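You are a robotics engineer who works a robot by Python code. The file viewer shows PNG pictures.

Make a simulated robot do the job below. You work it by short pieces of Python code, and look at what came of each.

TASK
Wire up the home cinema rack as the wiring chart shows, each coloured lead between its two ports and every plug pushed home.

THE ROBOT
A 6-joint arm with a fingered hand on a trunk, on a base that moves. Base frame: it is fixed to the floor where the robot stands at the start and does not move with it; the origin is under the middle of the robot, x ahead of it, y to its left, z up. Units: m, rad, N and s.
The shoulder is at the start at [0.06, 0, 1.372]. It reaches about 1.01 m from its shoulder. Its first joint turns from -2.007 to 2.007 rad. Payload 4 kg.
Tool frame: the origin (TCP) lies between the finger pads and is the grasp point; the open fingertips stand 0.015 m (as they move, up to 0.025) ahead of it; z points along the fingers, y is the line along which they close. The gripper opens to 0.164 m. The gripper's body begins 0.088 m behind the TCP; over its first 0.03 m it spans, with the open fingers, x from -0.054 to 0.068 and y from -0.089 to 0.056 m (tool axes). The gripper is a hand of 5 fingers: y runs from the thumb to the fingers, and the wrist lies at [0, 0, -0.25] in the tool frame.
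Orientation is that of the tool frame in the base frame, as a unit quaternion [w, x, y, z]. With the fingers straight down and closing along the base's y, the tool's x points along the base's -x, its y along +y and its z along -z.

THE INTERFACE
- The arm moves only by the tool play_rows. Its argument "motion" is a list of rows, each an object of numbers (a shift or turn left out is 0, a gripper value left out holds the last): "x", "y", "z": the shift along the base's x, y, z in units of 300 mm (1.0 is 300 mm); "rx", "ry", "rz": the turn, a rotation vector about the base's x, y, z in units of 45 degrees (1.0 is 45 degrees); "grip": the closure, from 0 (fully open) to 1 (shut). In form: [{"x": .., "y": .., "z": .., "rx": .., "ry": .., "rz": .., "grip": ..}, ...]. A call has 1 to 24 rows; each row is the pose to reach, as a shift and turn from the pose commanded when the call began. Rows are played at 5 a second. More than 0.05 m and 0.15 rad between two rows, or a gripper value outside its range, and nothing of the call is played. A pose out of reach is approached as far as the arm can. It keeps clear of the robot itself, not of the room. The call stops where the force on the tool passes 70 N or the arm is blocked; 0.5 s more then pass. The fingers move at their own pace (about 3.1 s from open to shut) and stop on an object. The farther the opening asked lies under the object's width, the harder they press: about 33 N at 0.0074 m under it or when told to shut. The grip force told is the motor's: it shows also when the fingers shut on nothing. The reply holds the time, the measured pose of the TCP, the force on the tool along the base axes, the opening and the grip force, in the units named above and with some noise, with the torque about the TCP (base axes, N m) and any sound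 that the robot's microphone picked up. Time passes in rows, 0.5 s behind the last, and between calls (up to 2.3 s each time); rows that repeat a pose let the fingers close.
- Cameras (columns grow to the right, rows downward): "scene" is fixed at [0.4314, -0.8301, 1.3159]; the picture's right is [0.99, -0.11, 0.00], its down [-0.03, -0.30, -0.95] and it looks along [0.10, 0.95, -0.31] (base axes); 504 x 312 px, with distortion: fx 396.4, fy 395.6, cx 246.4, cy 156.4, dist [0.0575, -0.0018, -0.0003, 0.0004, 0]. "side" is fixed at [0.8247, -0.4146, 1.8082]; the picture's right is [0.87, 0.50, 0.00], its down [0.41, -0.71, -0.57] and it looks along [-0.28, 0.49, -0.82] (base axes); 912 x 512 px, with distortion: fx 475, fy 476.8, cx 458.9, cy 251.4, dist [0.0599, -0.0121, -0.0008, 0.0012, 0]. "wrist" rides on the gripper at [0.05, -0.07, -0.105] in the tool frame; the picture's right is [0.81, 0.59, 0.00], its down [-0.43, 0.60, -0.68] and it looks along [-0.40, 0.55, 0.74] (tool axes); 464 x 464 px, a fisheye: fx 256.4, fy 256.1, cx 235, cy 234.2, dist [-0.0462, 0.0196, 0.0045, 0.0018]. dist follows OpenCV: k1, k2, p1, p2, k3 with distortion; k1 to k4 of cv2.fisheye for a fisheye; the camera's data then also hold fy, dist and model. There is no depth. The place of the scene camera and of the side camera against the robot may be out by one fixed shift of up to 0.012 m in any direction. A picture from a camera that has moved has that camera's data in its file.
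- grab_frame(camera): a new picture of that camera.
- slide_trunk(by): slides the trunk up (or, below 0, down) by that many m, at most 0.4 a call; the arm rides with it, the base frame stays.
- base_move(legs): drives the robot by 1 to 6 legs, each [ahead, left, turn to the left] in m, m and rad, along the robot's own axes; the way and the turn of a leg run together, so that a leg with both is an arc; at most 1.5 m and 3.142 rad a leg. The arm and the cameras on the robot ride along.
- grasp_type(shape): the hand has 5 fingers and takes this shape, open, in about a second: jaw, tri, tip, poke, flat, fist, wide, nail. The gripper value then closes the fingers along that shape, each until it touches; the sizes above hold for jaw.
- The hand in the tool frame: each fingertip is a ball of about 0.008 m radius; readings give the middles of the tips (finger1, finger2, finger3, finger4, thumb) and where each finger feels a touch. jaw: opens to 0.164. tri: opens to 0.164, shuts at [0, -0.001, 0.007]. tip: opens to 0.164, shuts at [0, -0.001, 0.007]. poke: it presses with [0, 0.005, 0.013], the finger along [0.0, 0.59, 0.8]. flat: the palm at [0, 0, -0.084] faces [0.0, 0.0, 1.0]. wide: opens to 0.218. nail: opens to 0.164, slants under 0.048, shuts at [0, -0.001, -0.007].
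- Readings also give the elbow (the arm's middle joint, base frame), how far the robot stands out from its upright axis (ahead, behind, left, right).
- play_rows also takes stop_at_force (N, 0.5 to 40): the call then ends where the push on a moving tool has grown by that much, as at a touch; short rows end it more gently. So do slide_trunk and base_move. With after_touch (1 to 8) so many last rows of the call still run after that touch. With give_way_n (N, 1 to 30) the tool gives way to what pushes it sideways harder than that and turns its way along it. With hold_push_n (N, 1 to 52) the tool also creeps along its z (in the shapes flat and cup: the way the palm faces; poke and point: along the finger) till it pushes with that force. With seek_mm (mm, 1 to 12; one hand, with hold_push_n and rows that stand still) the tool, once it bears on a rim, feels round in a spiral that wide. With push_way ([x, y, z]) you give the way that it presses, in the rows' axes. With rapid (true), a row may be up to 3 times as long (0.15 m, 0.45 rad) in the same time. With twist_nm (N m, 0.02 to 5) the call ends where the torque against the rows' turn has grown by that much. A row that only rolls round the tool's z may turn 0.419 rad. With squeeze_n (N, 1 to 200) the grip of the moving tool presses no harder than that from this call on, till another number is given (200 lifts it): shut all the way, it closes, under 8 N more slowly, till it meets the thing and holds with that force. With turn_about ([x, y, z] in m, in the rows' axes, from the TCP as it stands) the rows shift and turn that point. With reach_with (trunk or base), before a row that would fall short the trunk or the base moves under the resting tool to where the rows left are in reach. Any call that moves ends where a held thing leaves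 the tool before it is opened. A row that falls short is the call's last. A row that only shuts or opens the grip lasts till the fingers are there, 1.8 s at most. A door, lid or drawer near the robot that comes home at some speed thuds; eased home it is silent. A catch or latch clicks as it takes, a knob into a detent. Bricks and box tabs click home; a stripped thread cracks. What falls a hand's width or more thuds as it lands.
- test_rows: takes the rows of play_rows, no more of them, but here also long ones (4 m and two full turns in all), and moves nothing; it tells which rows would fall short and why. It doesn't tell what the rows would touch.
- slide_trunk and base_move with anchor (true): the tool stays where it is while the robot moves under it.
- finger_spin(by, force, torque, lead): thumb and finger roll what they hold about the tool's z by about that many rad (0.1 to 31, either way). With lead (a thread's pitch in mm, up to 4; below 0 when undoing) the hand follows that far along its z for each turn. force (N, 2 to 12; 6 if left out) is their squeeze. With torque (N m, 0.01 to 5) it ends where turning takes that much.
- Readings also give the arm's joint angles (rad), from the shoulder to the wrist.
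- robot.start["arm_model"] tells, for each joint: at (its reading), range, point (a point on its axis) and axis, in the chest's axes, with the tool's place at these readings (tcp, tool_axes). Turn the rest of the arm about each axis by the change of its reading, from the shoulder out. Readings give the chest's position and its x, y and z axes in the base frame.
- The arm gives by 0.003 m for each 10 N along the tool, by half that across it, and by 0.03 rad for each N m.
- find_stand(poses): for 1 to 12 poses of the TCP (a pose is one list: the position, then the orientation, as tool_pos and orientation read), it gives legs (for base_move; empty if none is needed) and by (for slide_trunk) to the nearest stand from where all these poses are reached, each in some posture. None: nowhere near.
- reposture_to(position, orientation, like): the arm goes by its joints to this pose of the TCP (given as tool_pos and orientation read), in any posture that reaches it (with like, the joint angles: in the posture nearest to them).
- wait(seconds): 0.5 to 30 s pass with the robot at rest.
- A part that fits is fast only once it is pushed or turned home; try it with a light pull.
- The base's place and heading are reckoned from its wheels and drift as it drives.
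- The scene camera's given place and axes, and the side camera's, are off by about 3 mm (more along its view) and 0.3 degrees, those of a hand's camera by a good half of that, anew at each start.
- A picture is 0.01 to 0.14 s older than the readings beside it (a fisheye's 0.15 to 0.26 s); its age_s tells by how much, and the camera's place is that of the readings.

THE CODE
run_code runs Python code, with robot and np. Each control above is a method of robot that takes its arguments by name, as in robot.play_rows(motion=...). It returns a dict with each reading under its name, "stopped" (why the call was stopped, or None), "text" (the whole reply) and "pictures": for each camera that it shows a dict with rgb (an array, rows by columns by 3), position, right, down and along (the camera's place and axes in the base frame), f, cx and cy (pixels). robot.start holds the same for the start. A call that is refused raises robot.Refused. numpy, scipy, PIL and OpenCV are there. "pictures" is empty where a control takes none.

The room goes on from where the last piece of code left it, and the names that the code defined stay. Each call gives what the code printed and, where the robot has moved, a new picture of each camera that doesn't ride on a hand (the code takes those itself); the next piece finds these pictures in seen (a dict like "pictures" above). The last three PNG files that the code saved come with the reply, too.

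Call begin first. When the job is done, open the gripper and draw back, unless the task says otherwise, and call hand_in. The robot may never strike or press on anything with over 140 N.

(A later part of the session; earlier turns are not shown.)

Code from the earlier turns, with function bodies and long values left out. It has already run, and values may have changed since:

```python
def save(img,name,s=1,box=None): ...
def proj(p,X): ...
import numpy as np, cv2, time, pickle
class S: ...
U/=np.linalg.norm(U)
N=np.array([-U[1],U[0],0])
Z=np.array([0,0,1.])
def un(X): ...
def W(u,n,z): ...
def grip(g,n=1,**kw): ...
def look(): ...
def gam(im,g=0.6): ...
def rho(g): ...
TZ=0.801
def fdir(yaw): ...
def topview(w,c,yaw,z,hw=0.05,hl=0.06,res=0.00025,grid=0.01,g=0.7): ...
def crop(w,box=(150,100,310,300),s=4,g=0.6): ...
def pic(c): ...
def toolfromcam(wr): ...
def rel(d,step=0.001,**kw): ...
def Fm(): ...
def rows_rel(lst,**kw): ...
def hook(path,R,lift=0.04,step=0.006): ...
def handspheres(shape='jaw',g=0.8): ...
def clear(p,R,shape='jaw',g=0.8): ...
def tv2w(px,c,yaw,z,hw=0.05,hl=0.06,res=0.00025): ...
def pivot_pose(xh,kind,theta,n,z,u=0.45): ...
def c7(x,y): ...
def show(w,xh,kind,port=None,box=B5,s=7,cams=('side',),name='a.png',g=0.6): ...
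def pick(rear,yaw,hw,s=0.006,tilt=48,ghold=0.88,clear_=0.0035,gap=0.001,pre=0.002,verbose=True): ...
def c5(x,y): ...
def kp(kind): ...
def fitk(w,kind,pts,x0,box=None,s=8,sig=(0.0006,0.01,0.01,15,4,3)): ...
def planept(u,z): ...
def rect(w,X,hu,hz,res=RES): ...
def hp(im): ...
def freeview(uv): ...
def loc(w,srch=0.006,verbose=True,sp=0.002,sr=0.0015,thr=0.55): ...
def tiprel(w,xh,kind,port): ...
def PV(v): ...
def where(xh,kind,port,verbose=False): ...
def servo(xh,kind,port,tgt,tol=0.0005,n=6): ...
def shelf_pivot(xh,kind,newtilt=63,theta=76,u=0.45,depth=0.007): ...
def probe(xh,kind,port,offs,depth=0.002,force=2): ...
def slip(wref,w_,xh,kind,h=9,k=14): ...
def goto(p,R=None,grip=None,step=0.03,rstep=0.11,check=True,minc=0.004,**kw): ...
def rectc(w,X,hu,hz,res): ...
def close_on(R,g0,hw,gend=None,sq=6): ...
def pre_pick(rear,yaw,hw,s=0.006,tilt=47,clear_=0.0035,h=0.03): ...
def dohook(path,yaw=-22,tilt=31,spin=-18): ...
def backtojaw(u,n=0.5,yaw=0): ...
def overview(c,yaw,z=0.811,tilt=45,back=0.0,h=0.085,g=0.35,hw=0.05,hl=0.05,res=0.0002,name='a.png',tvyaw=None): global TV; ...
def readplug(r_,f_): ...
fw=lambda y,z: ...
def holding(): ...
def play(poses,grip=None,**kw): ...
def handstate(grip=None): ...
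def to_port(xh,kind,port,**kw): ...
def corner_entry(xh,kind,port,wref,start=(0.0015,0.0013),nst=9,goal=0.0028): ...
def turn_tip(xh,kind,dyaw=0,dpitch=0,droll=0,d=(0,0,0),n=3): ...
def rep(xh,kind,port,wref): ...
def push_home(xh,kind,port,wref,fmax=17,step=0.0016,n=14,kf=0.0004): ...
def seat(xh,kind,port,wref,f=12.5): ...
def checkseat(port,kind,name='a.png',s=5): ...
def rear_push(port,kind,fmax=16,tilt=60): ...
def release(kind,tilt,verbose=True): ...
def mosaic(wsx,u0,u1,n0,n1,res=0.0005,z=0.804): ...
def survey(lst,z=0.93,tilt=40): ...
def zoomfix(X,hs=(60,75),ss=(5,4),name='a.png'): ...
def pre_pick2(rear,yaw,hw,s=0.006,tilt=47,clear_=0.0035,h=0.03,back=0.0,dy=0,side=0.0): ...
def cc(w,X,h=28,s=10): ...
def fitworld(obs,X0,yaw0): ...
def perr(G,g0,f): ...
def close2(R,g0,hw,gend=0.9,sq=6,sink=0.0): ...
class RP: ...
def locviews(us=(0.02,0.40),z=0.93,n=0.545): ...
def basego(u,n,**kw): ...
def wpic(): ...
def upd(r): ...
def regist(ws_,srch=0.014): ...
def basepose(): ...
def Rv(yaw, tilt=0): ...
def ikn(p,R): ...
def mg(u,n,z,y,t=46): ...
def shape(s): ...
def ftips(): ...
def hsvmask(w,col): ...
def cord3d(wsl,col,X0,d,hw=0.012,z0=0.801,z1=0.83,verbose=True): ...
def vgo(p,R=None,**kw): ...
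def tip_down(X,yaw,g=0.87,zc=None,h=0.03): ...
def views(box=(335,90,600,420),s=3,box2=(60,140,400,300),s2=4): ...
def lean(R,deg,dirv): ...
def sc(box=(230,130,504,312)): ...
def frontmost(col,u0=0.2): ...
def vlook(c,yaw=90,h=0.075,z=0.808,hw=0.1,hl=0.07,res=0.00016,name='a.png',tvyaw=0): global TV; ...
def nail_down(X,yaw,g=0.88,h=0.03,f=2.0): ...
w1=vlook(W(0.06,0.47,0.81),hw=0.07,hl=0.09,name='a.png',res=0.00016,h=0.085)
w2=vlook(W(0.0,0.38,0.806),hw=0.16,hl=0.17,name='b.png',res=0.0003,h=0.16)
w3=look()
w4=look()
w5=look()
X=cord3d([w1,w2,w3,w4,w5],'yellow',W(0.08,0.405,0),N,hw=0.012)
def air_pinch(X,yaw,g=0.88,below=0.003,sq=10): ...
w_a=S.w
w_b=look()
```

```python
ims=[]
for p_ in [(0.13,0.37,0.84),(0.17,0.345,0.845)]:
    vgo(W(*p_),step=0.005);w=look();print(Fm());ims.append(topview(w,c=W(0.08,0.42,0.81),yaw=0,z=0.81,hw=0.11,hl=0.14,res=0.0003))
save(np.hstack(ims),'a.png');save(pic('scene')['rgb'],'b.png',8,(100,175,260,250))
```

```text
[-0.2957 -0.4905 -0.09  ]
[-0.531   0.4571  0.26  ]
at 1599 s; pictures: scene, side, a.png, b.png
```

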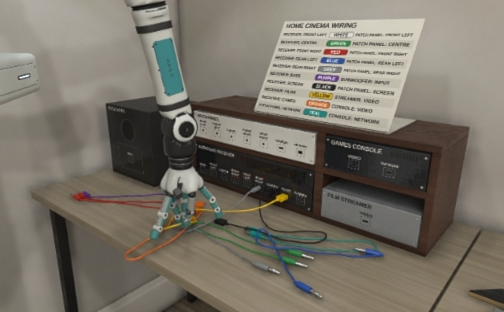

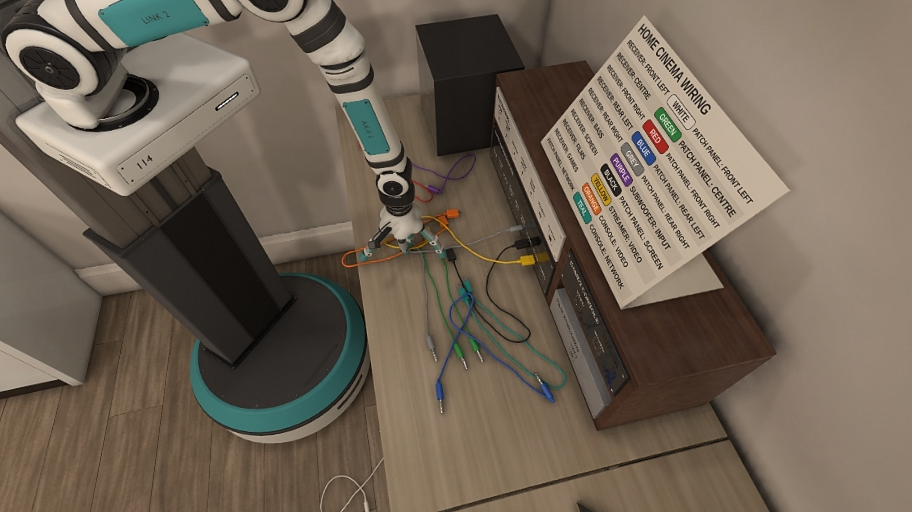

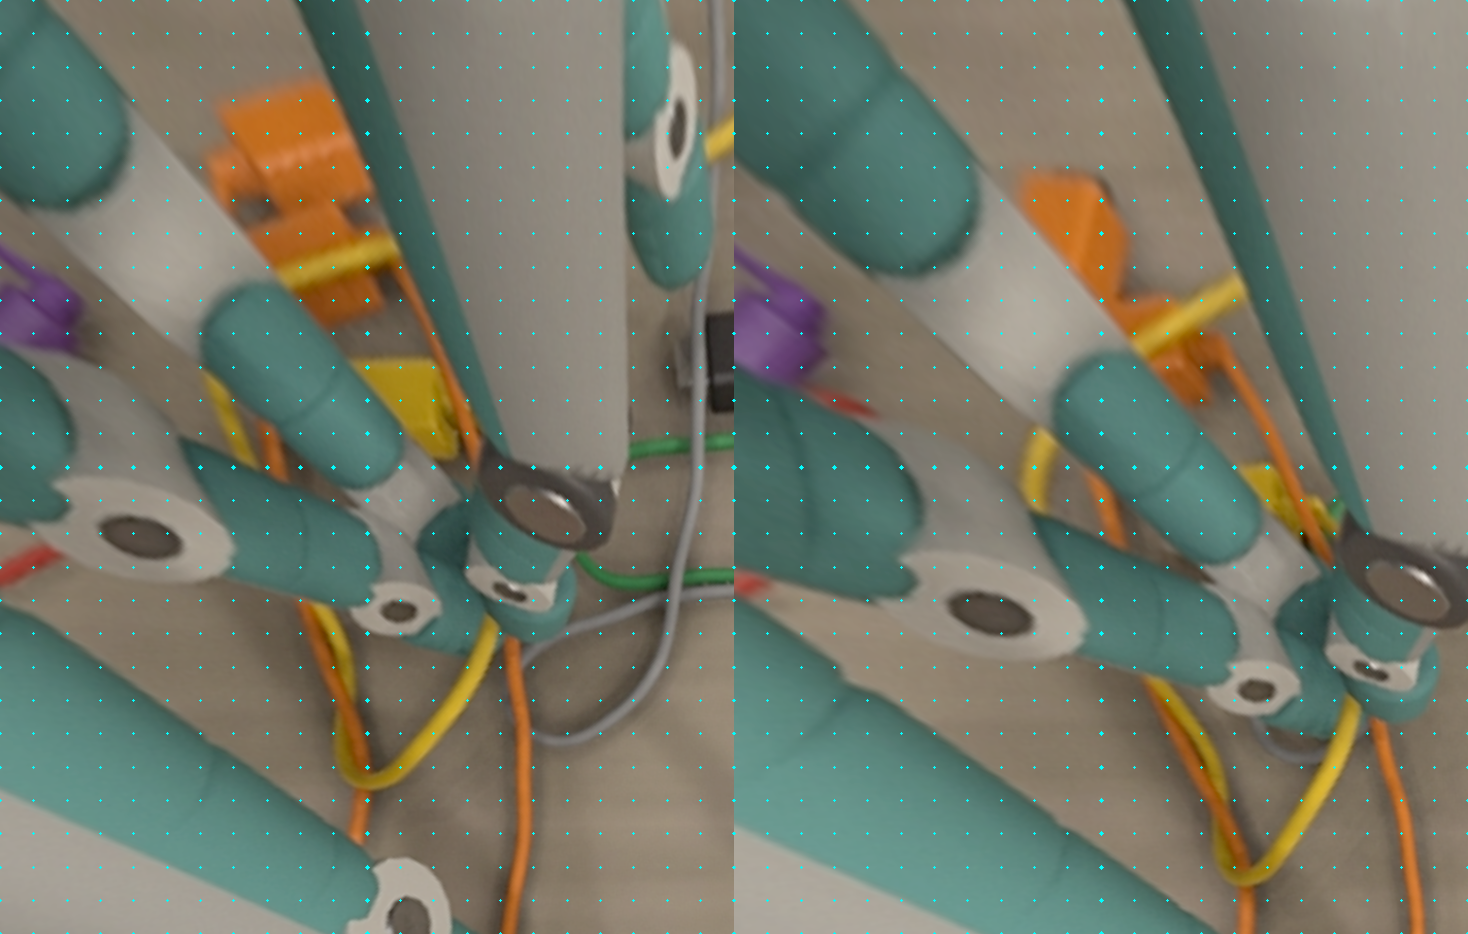

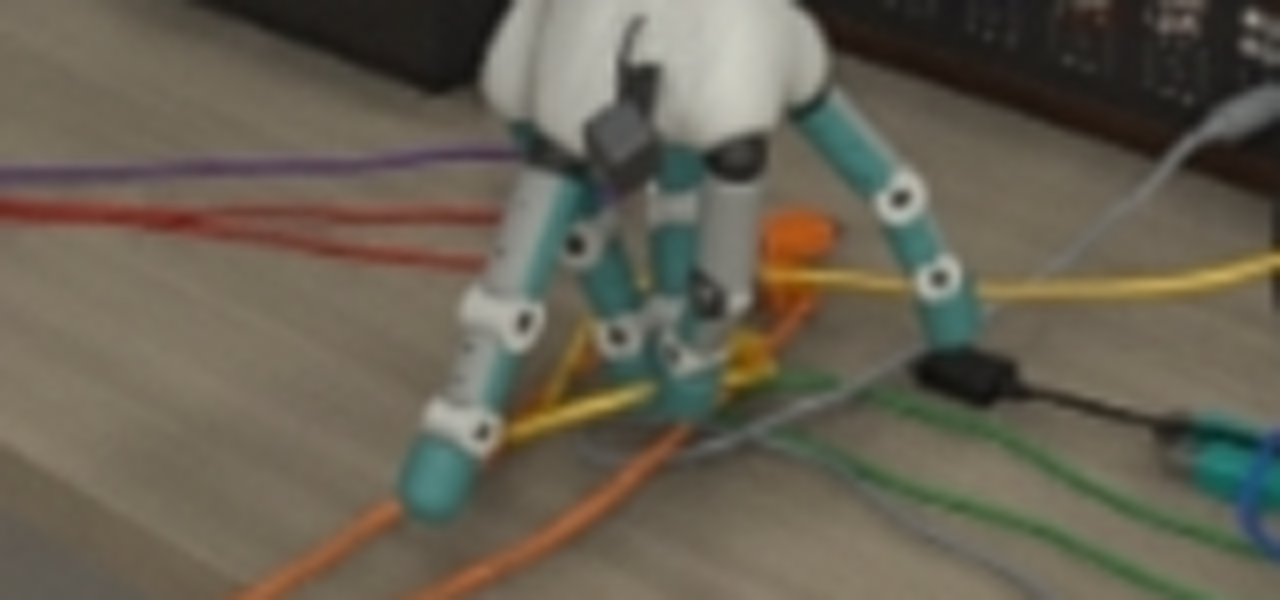

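```python
ims=[];b_=(100,130,260,265)
vgo(W(0.10,0.42,0.87),step=0.006);vgo(W(0.08,0.44,0.92),step=0.006);ims.append(sc(b_))
for k in range(3):
    rows_rel([(Z*(0.003*i+0.010*(i%2))+U*0.012*((i//2)%2*2-1)*(i<8),None) for i in range(9)]+[(Z*0.024,None)]*2)
    print(Fm(),S.r['opening']);ims.append(sc(b_))
save(np.hstack(ims),'a.png',2.8);save(gam(look()['rgb'],0.7),'b.png',2)
```

```text
[ 0.0977  0.2649 -0.31  ] 0.0
[-0.1432  0.052  -0.69  ] 0.0
[ 0.046  -0.1117 -0.58  ] 0.0
at 1615 s; pictures: scene, side, a.png, b.png
```

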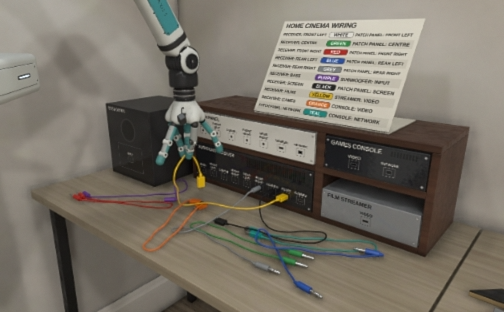

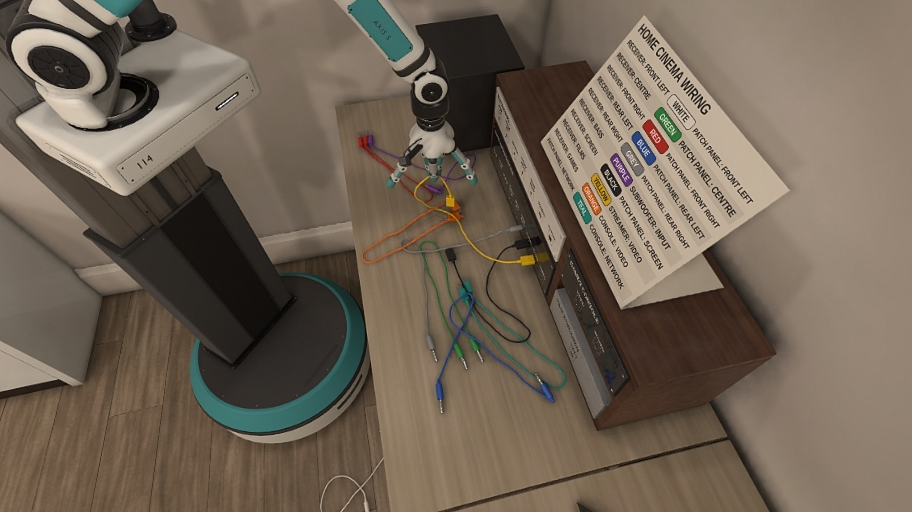

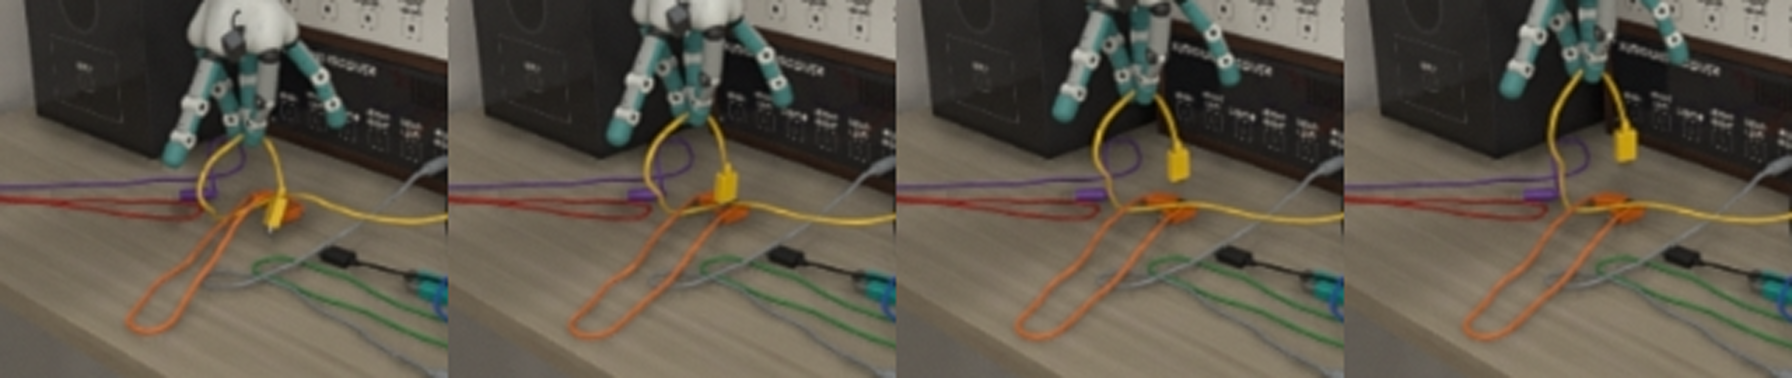

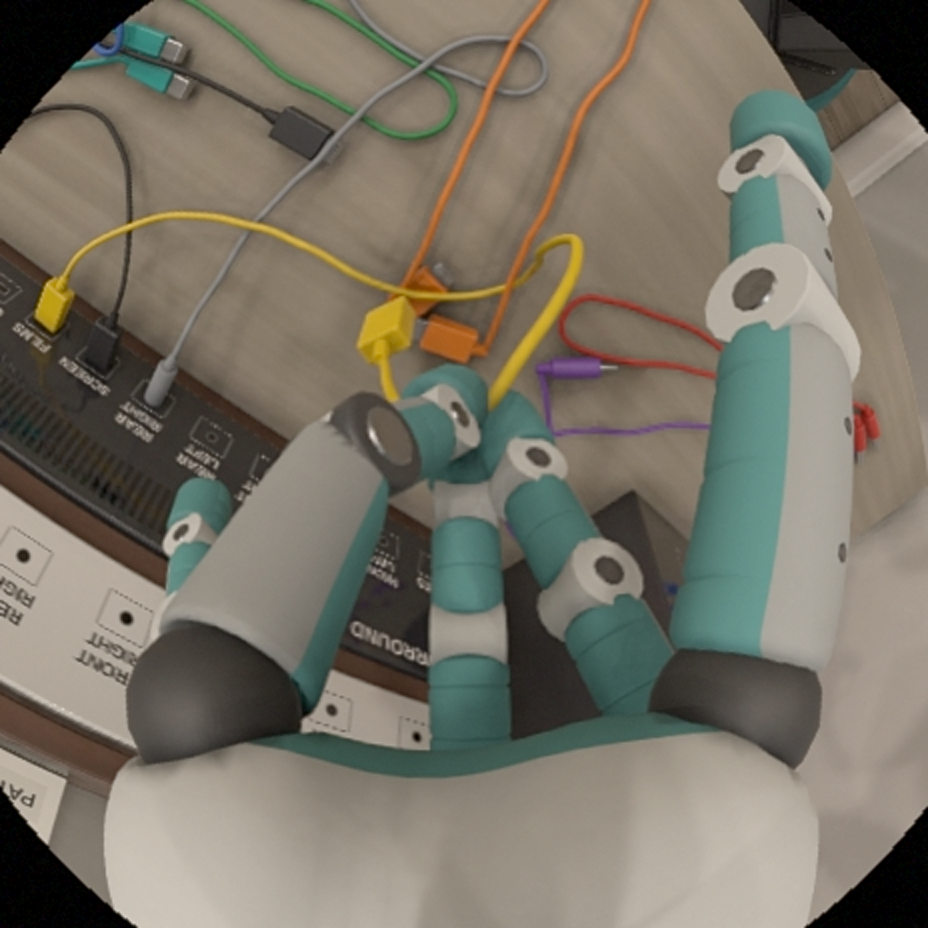

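```python
ims=[];b_=(120,110,290,265)
vgo(W(0.11,0.49,1.04),step=0.006);ims.append(sc(b_))
for k in range(3):
    rows_rel([(Z*(0.003*i+0.010*(i%2))+U*(0.012*((i//2)%2*2-1)*(i<8)+0.002*i),None) for i in range(9)]+[(Z*0.022+U*0.016,None)]*2)
    print(Fm(),S.r['opening']);ims.append(sc(b_))
    if k==0: w_a=look()
save(np.hstack(ims),'a.png',2.6);save(np.hstack([gam(x_['rgb'][:300,:380],0.7) for x_ in (w_a,look())]),'b.png',2)
```

```text
[-0.0639 -0.2143 -0.4   ] 0.0
[-0.4195 -0.1549 -0.4   ] 0.0
[ 0.1098  0.9939 -0.3   ] 0.0
at 1629 s; pictures: scene, side, a.png, b.png
```

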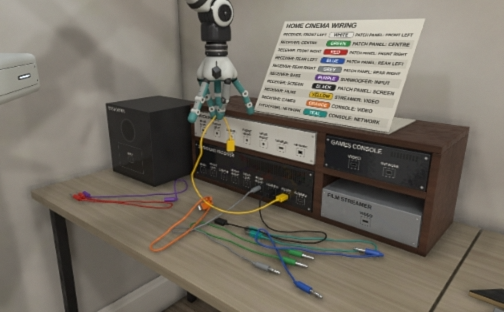

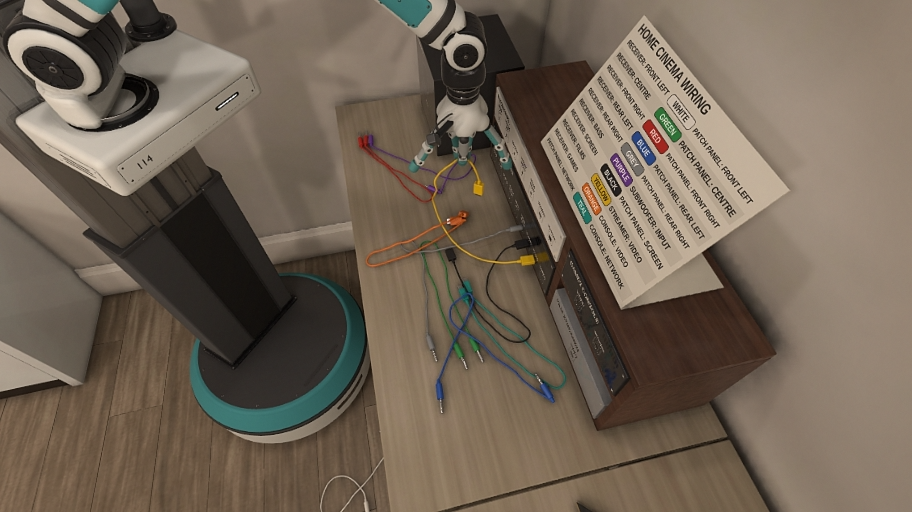

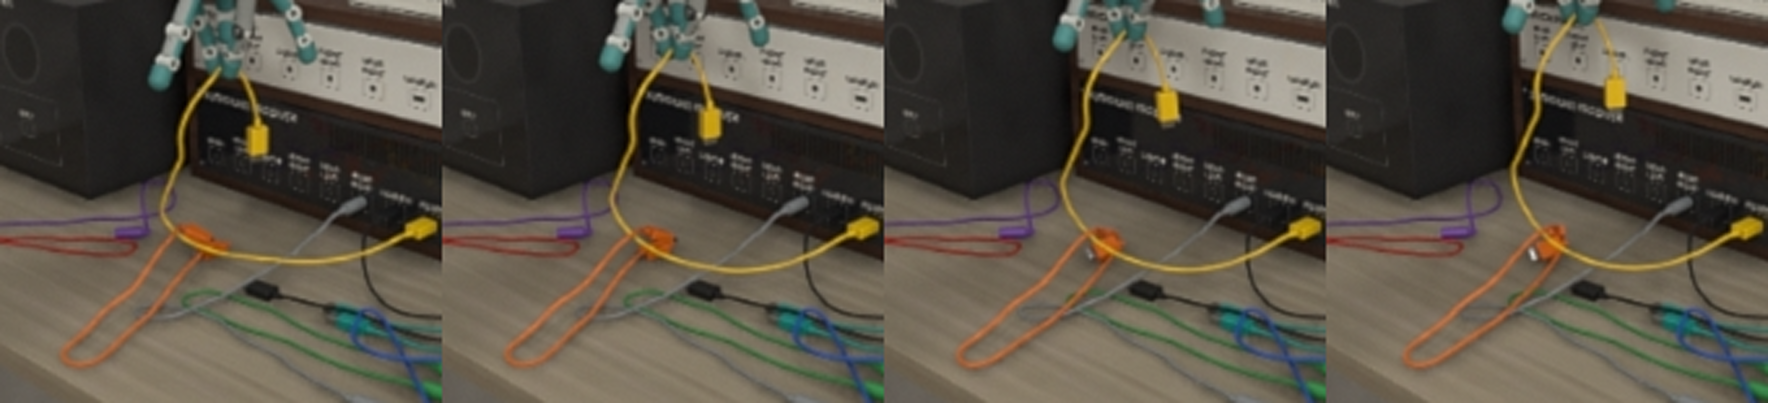

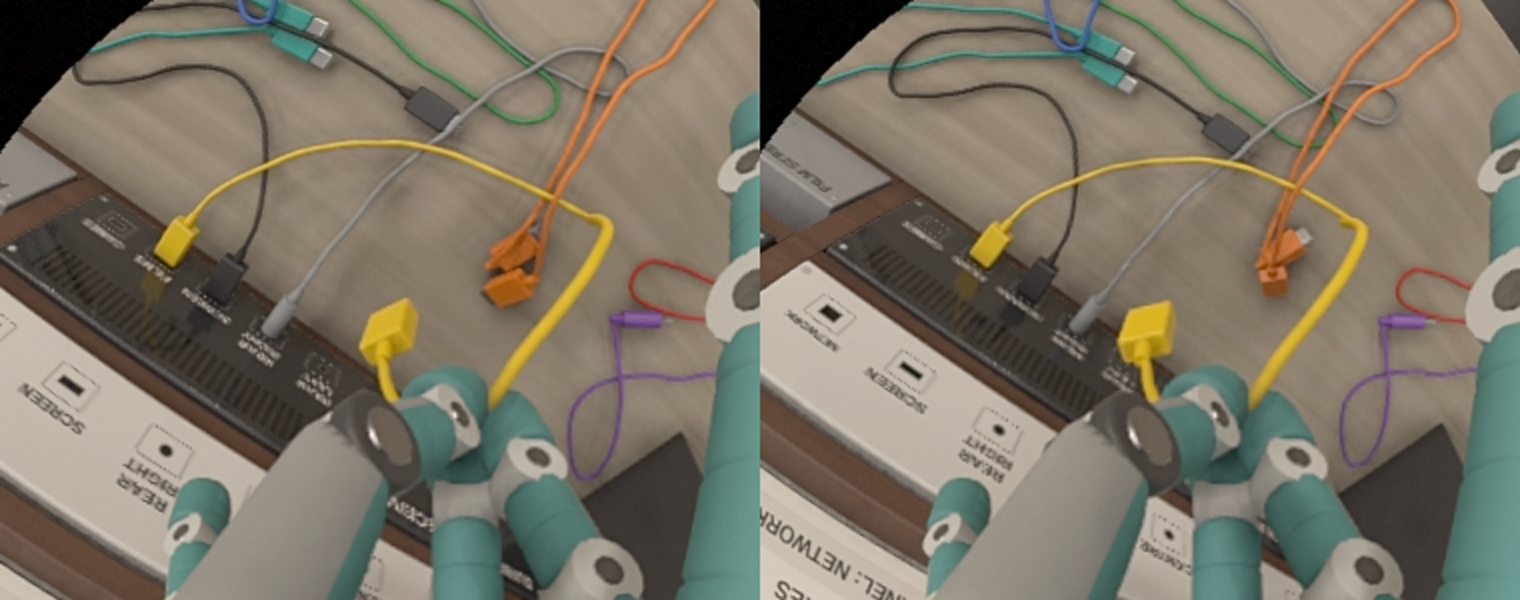

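```python
vgo(W(0.06,0.42,1.04),Rv(200),step=0.008,rstep=0.06);vgo(W(-0.05,0.315,0.965),Rv(245),step=0.008,rstep=0.06);upd(robot.wait(seconds=1.5))
w=look();print(S.q);save(gam(w['rgb'],0.7),'a.png',2);save(pic('scene')['rgb'],'b.png',6,(60,130,260,265))
```

```text
[-1.033  0.791  0.     2.056  0.003  0.29  -2.428]
at 1642 s; pictures: scene, side, a.png, b.png
```

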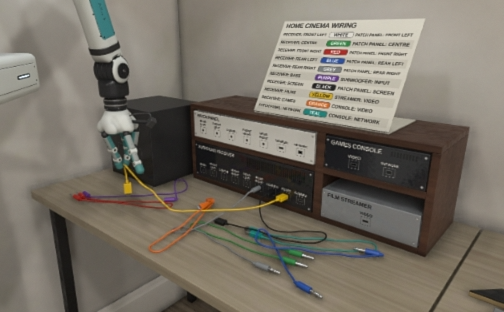

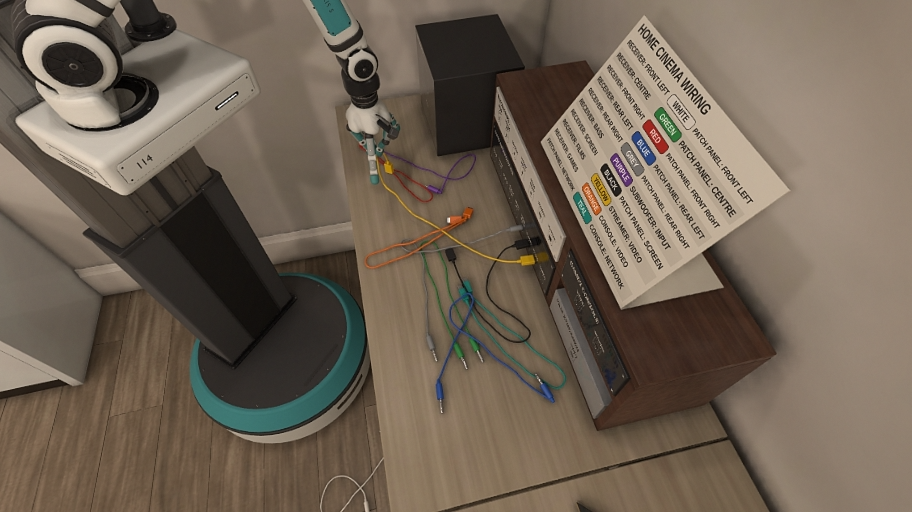

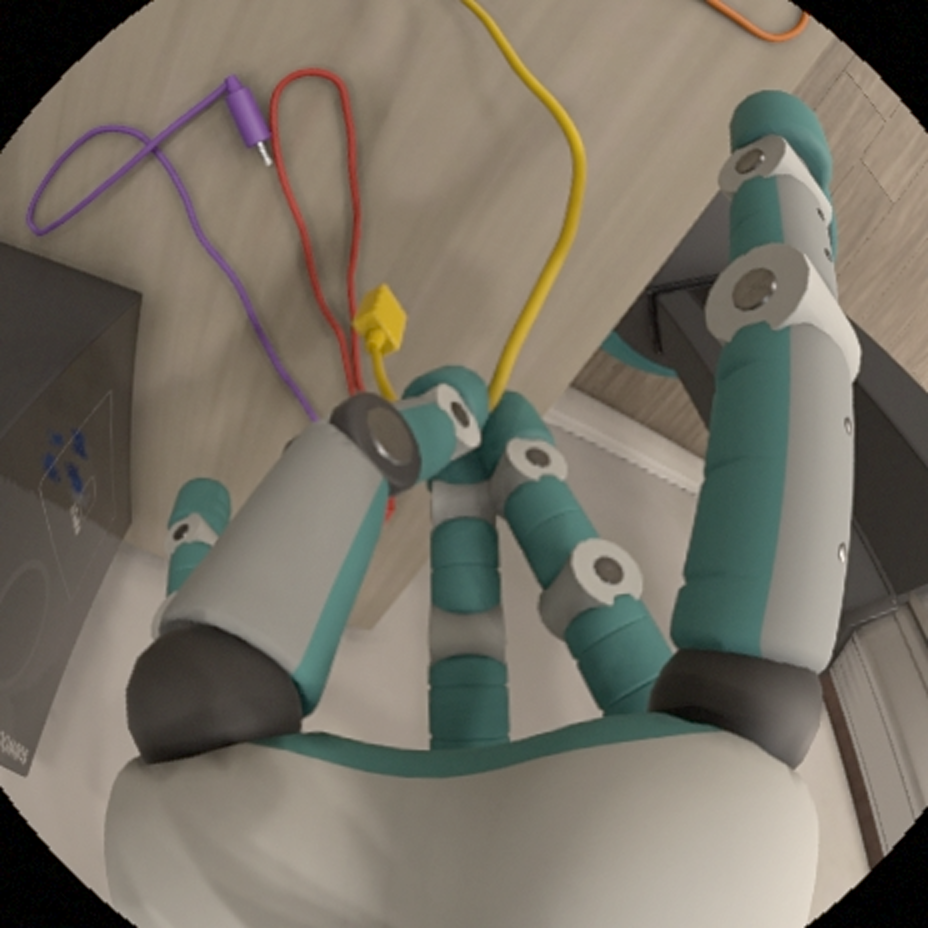

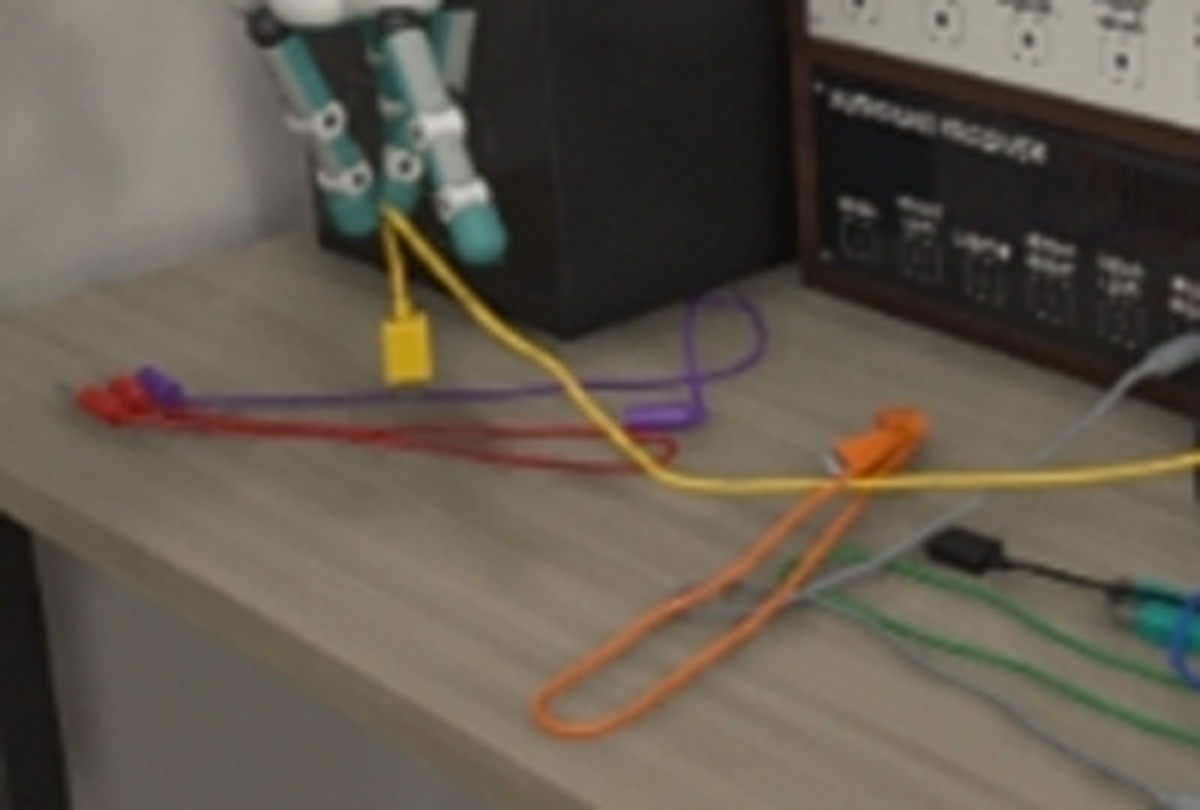

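```python
vgo(W(-0.045,0.29,0.95),Rv(260),step=0.006,rstep=0.06);upd(robot.wait(seconds=1));ims=[]
for p_ in [(-0.043,0.29,0.925),(-0.005,0.285,0.895),(0.03,0.29,0.865),(0.05,0.30,0.84)]:
    vgo(W(*p_),step=0.005);ims.append(sc((90,160,220,270)))
grip(0.8,3,squeeze_n=8);grip(0.7,2);rel(Z*0.08,step=0.01)
save(np.hstack(ims),'c.png',3.3)
vgo(W(0.06,0.36,0.96),Rv(200),rstep=0.13);vgo(W(0.08,0.38,0.98),Rv(130),rstep=0.13);grip(0,1);grip(0,1)
w2=vlook(W(0.05,0.38,0.806),hw=0.16,hl=0.17,name='b.png',res=0.0003,h=0.16)
w1=vlook(W(0.10,0.50,0.81),hw=0.06,hl=0.06,name='a.png',res=0.00014,h=0.085)
```

```text
at 1670 s; pictures: scene, side, c.png, b.png, a.png
```

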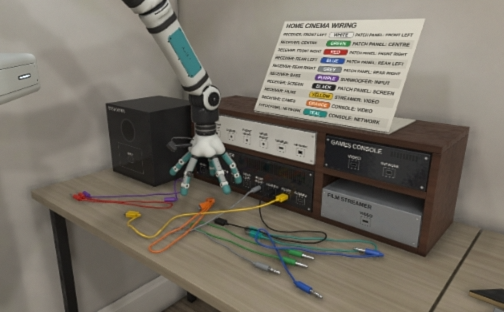

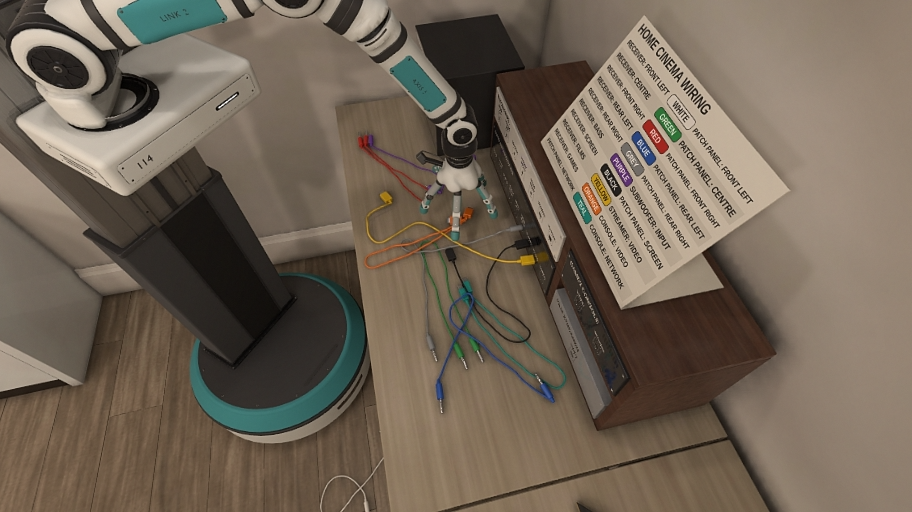

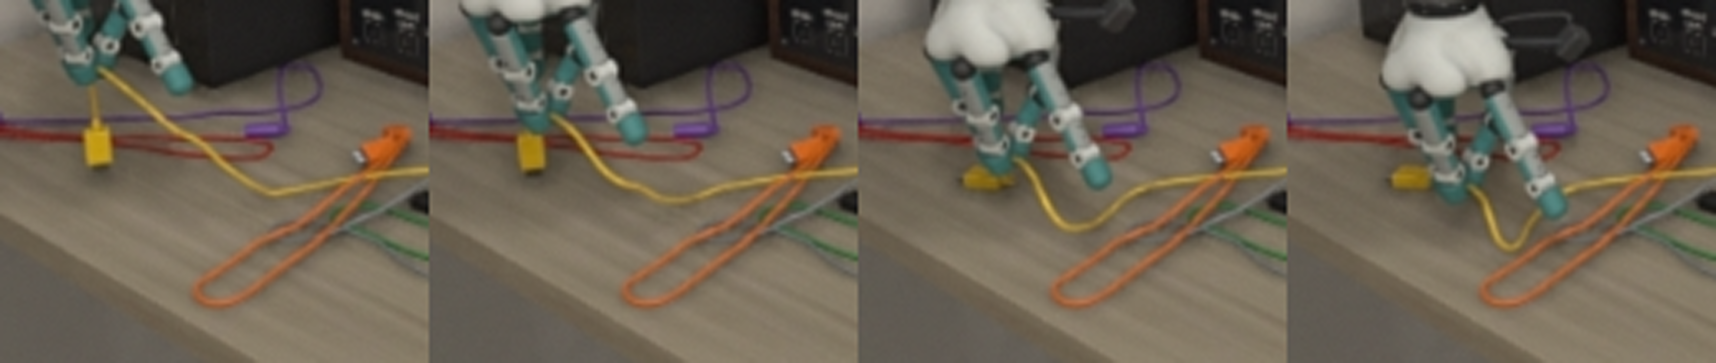

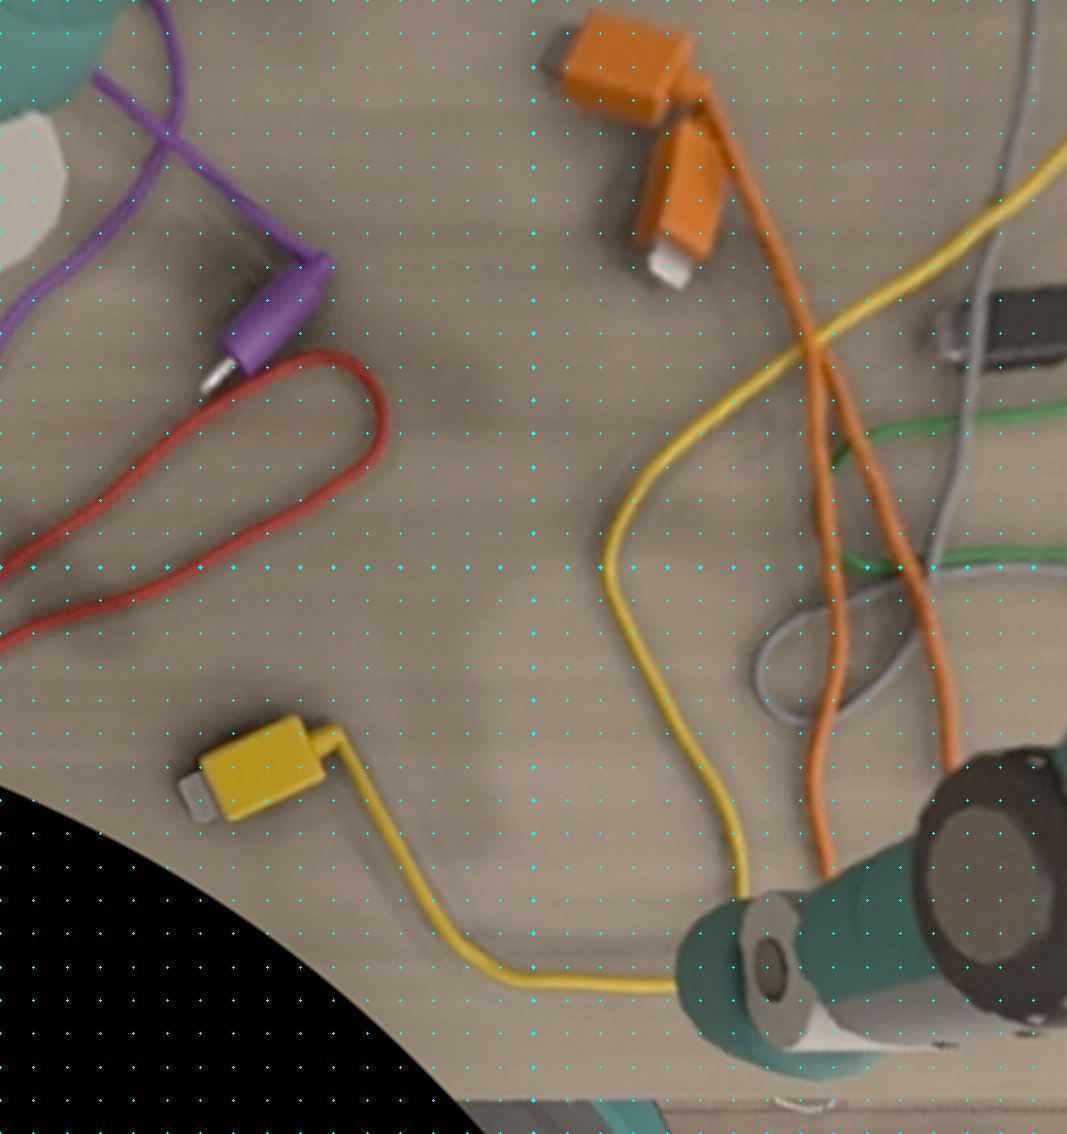

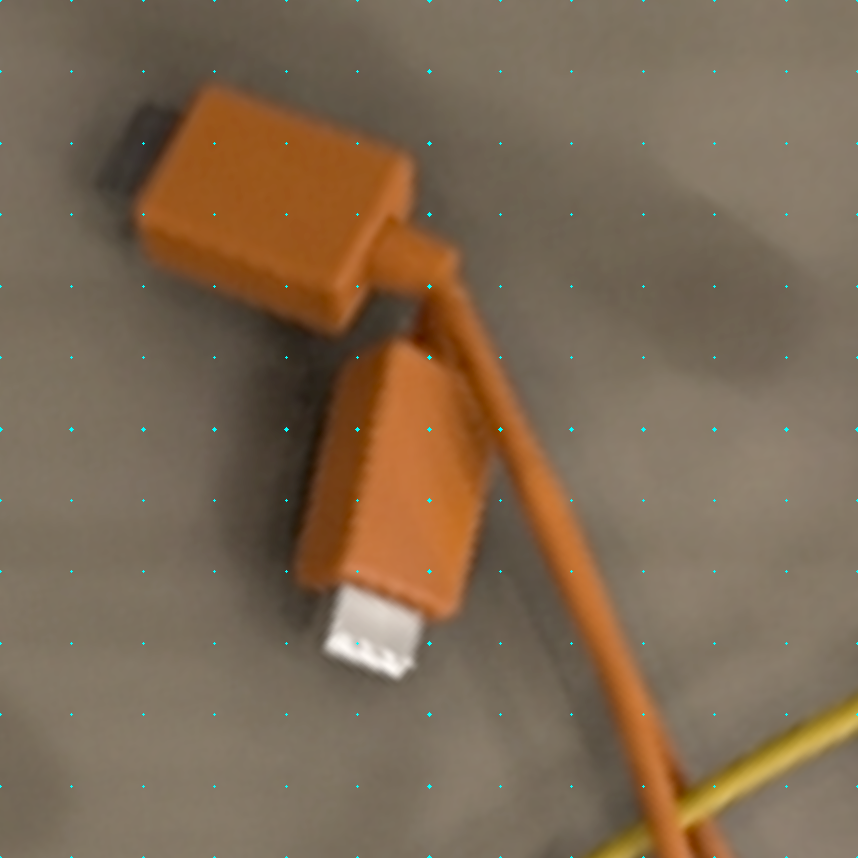

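```python
vgo(W(0.19,0.47,0.90),Rv(90));w3=look();vgo(W(0.13,0.47,0.90),Rv(130));w4=look()
def heightmap(wsl,col,X0,d,hw=0.02,z0=0.80,z1=0.85,s=0.0001):
    d=d/np.linalg.norm(d);lat=np.cross(d,Z);ls=np.arange(-hw,hw,s);zs=np.arange(z1,z0,-s);L_,Z_=np.meshgrid(ls,zs)
    X=np.array([X0[0],X0[1],0])+L_[...,None]*lat+Z_[...,None]*Z;sc_=np.zeros(L_.shape)
    for w_ in wsl:
        uv=proj(w_,X.reshape(-1,3)).reshape(L_.shape+(2,)).astype(np.float32)
        sc_+=cv2.remap(hsvmask(w_,col),uv[...,0],uv[...,1],cv2.INTER_LINEAR)
    im=cv2.applyColorMap((sc_/len(wsl)*255).astype(np.uint8),cv2.COLORMAP_INFERNO)[...,::-1].copy()
    im[::100]=128;im[:,::100]=128;return im
d=fdir(28)
save(np.hstack([heightmap([w1,w2,w3,w4],'orange',W(u,n,0),d) for u,n in [(0.115,0.488),(0.122,0.473),(0.13,0.458)]]),'a.png')
for u,n in [(0.115,0.488),(0.122,0.473),(0.13,0.458)]: cord3d([w1,w2,w3,w4],'orange',W(u,n,0),d,z0=0.815,z1=0.845)
```

```text
[0.1125 0.4867 0.815 ] score 3.59 of 4
[0.1195 0.4717 0.815 ] score 3.6 of 4
[0.1261 0.4559 0.815 ] score 3.63 of 4
at 1674 s; pictures: scene, side, a.png
```

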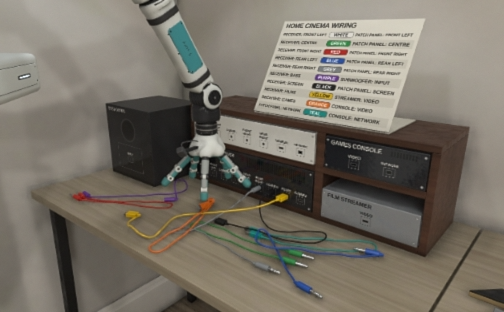

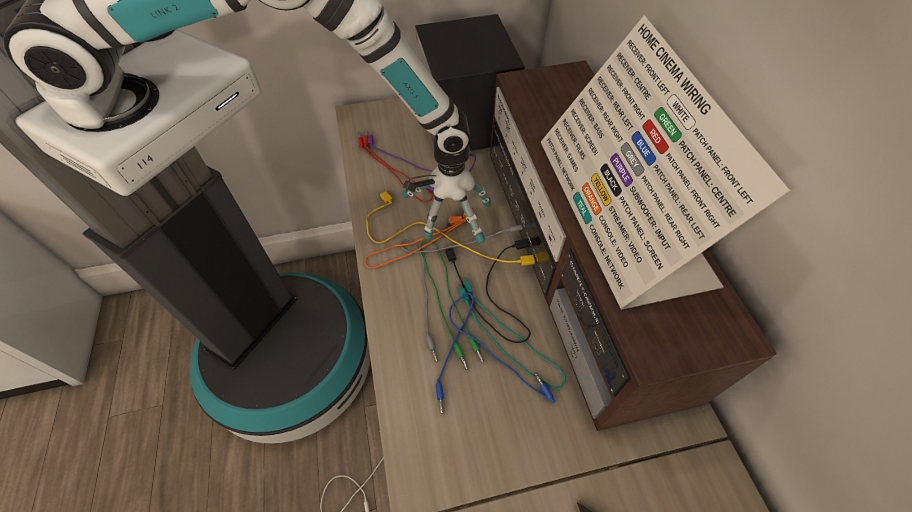

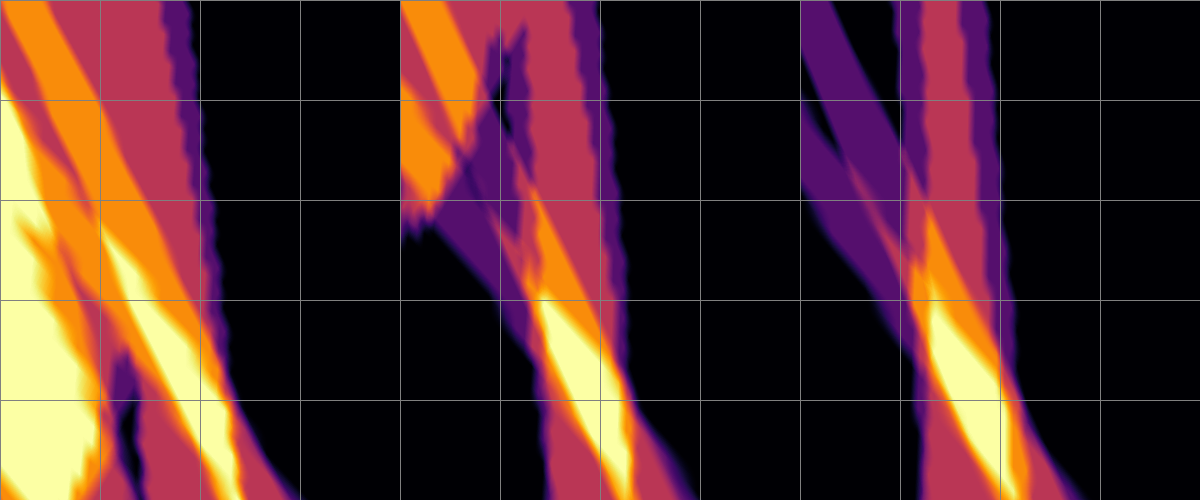

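```python
def vpick(c,yaw,width,sq=4,extra=0.008,zc=None,lift=0.03):
    g=1-((width+extra+0.016)/1.809-0.008)/0.082
    if S.r['shape']!='tip': shape('tip')
    grip(g,1,squeeze_n=sq);grip(g,1);grip(g,1)
    tip_down(c,yaw,g=g,zc=zc);S.w0=S.w
    rows_rel([(Z*0.0012,g)]*2);gc=1-((width+0.016)/1.809-0.008)/0.082
    grip(gc,2);grip(gc+0.06,3,squeeze_n=sq);look();ftips();print(np.round(Fm(),1));S.w1=S.w
    rel(Z*lift,step=0.005);look();ftips()
    save(np.hstack([crop(x_,(160,130,330,310),3,0.7) for x_ in (S.w0,S.w1,S.w)]),'a.png')
vgo(W(0.078,0.52,0.90),Rv(69))
vpick(W(0.0777,0.531,0),69,0.0196,zc=TZ+0.009)
```

```text
down err [ 0.5 -3.4 -0.6] [-0.5  0.2  0.3]
tip [[113, -37, -11], [14, 18, 6], [-15, 19, 6], [-111, -36, -9], [0, -24, 8]] 0.0321 0.0 [None, None, None, None, [0.0002, -0.0258, 0.0156]]
tip [[97, -31, 2], [10, 15, 6], [-11, 15, 6], [-102, -33, -2], [-1, -18, 6]] 0.0227 3.8 [None, [0.0103, 0.0083, 0.006], [-0.0107, 0.0089, 0.0062], None, [-0.0005, -0.0125, 0.006]]
[0.1 0.9 0.6]
tip [[97, -31, 2], [11, 15, 6], [-11, 15, 6], [-102, -33, -1], [1, -19, 6]] 0.0224 3.8 [None, [0.0103, 0.0078, 0.0067], [-0.0119, 0.0081, 0.0067], None, [0.0, -0.0111, 0.0059]]
at 1696 s; pictures: scene, side, a.png
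```

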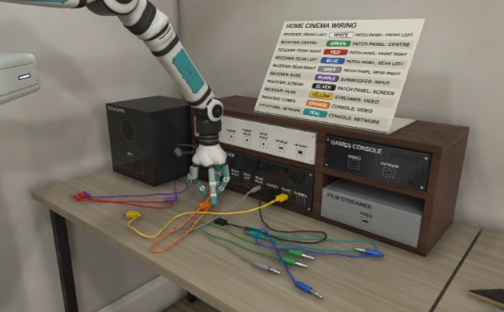

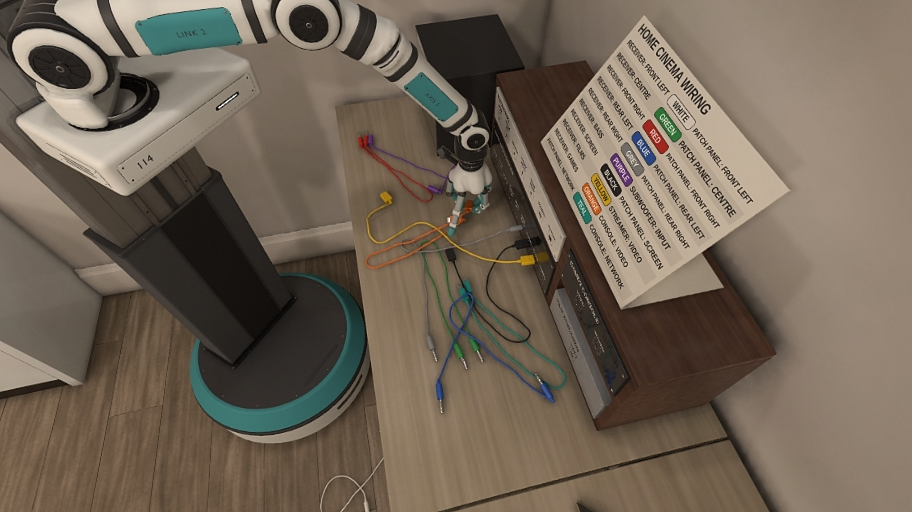

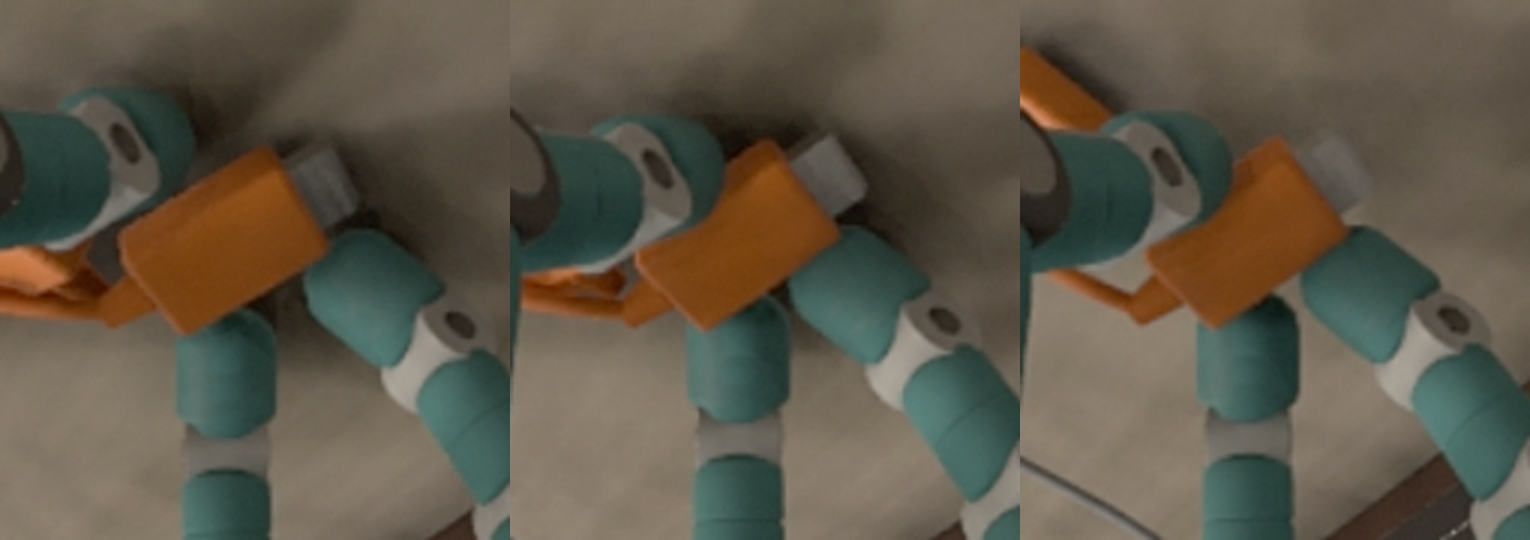

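```python
def vplace(c,yaw,width,up=0.05):
    R=Rv(yaw);g=1-((width+0.016)/1.809-0.008)/0.082;off=R@np.array([0,-0.0955*rho(g),0.0065]);P_=np.array([c[0],c[1],TZ+0.008])-off
    vgo(P_+Z*0.02,R,step=0.01,rstep=0.08)
    vgo(P_-Z*0.002,R,step=0.002,stop_at_force=1.5);look();print('placed',np.round(un(S.p-P_)*1000,1))
    rows_rel([(Z*0.001,g-0.03)]*3+[(Z*0.002,g-0.07)]*3,squeeze_n=3);rel(Z*up,step=0.008);look()
grip(0.95,2,squeeze_n=7)
vgo(W(0.12,0.47,0.93),Rv(40),step=0.01,rstep=0.08);vgo(W(0.25,0.38,0.97),Rv(-30),step=0.01,rstep=0.08);ftips()
vgo(W(0.42,0.29,0.90),Rv(-85),step=0.01,rstep=0.08)
vplace(W(0.48,0.272,0),-88,0.0196)
vgo(W(0.3,0.36,1.02),Rv(0),rstep=0.13);vgo(W(0.1,0.36,1.02),Rv(90),rstep=0.13);views(box=(335,90,600,450))
```

```text
tip [[89, -28, 4], [11, 15, 6], [-12, 16, 7], [-98, -32, 1], [0, -18, 6]] 0.0222 7.0 [None, [0.01, 0.0094, 0.0064], [-0.0103, 0.0073, 0.0056], None, [0.0004, -0.012, 0.0062]]
placed [ 0.8 -0.2  1.6]
at 1724 s; pictures: scene, side, b.png, c.png
```

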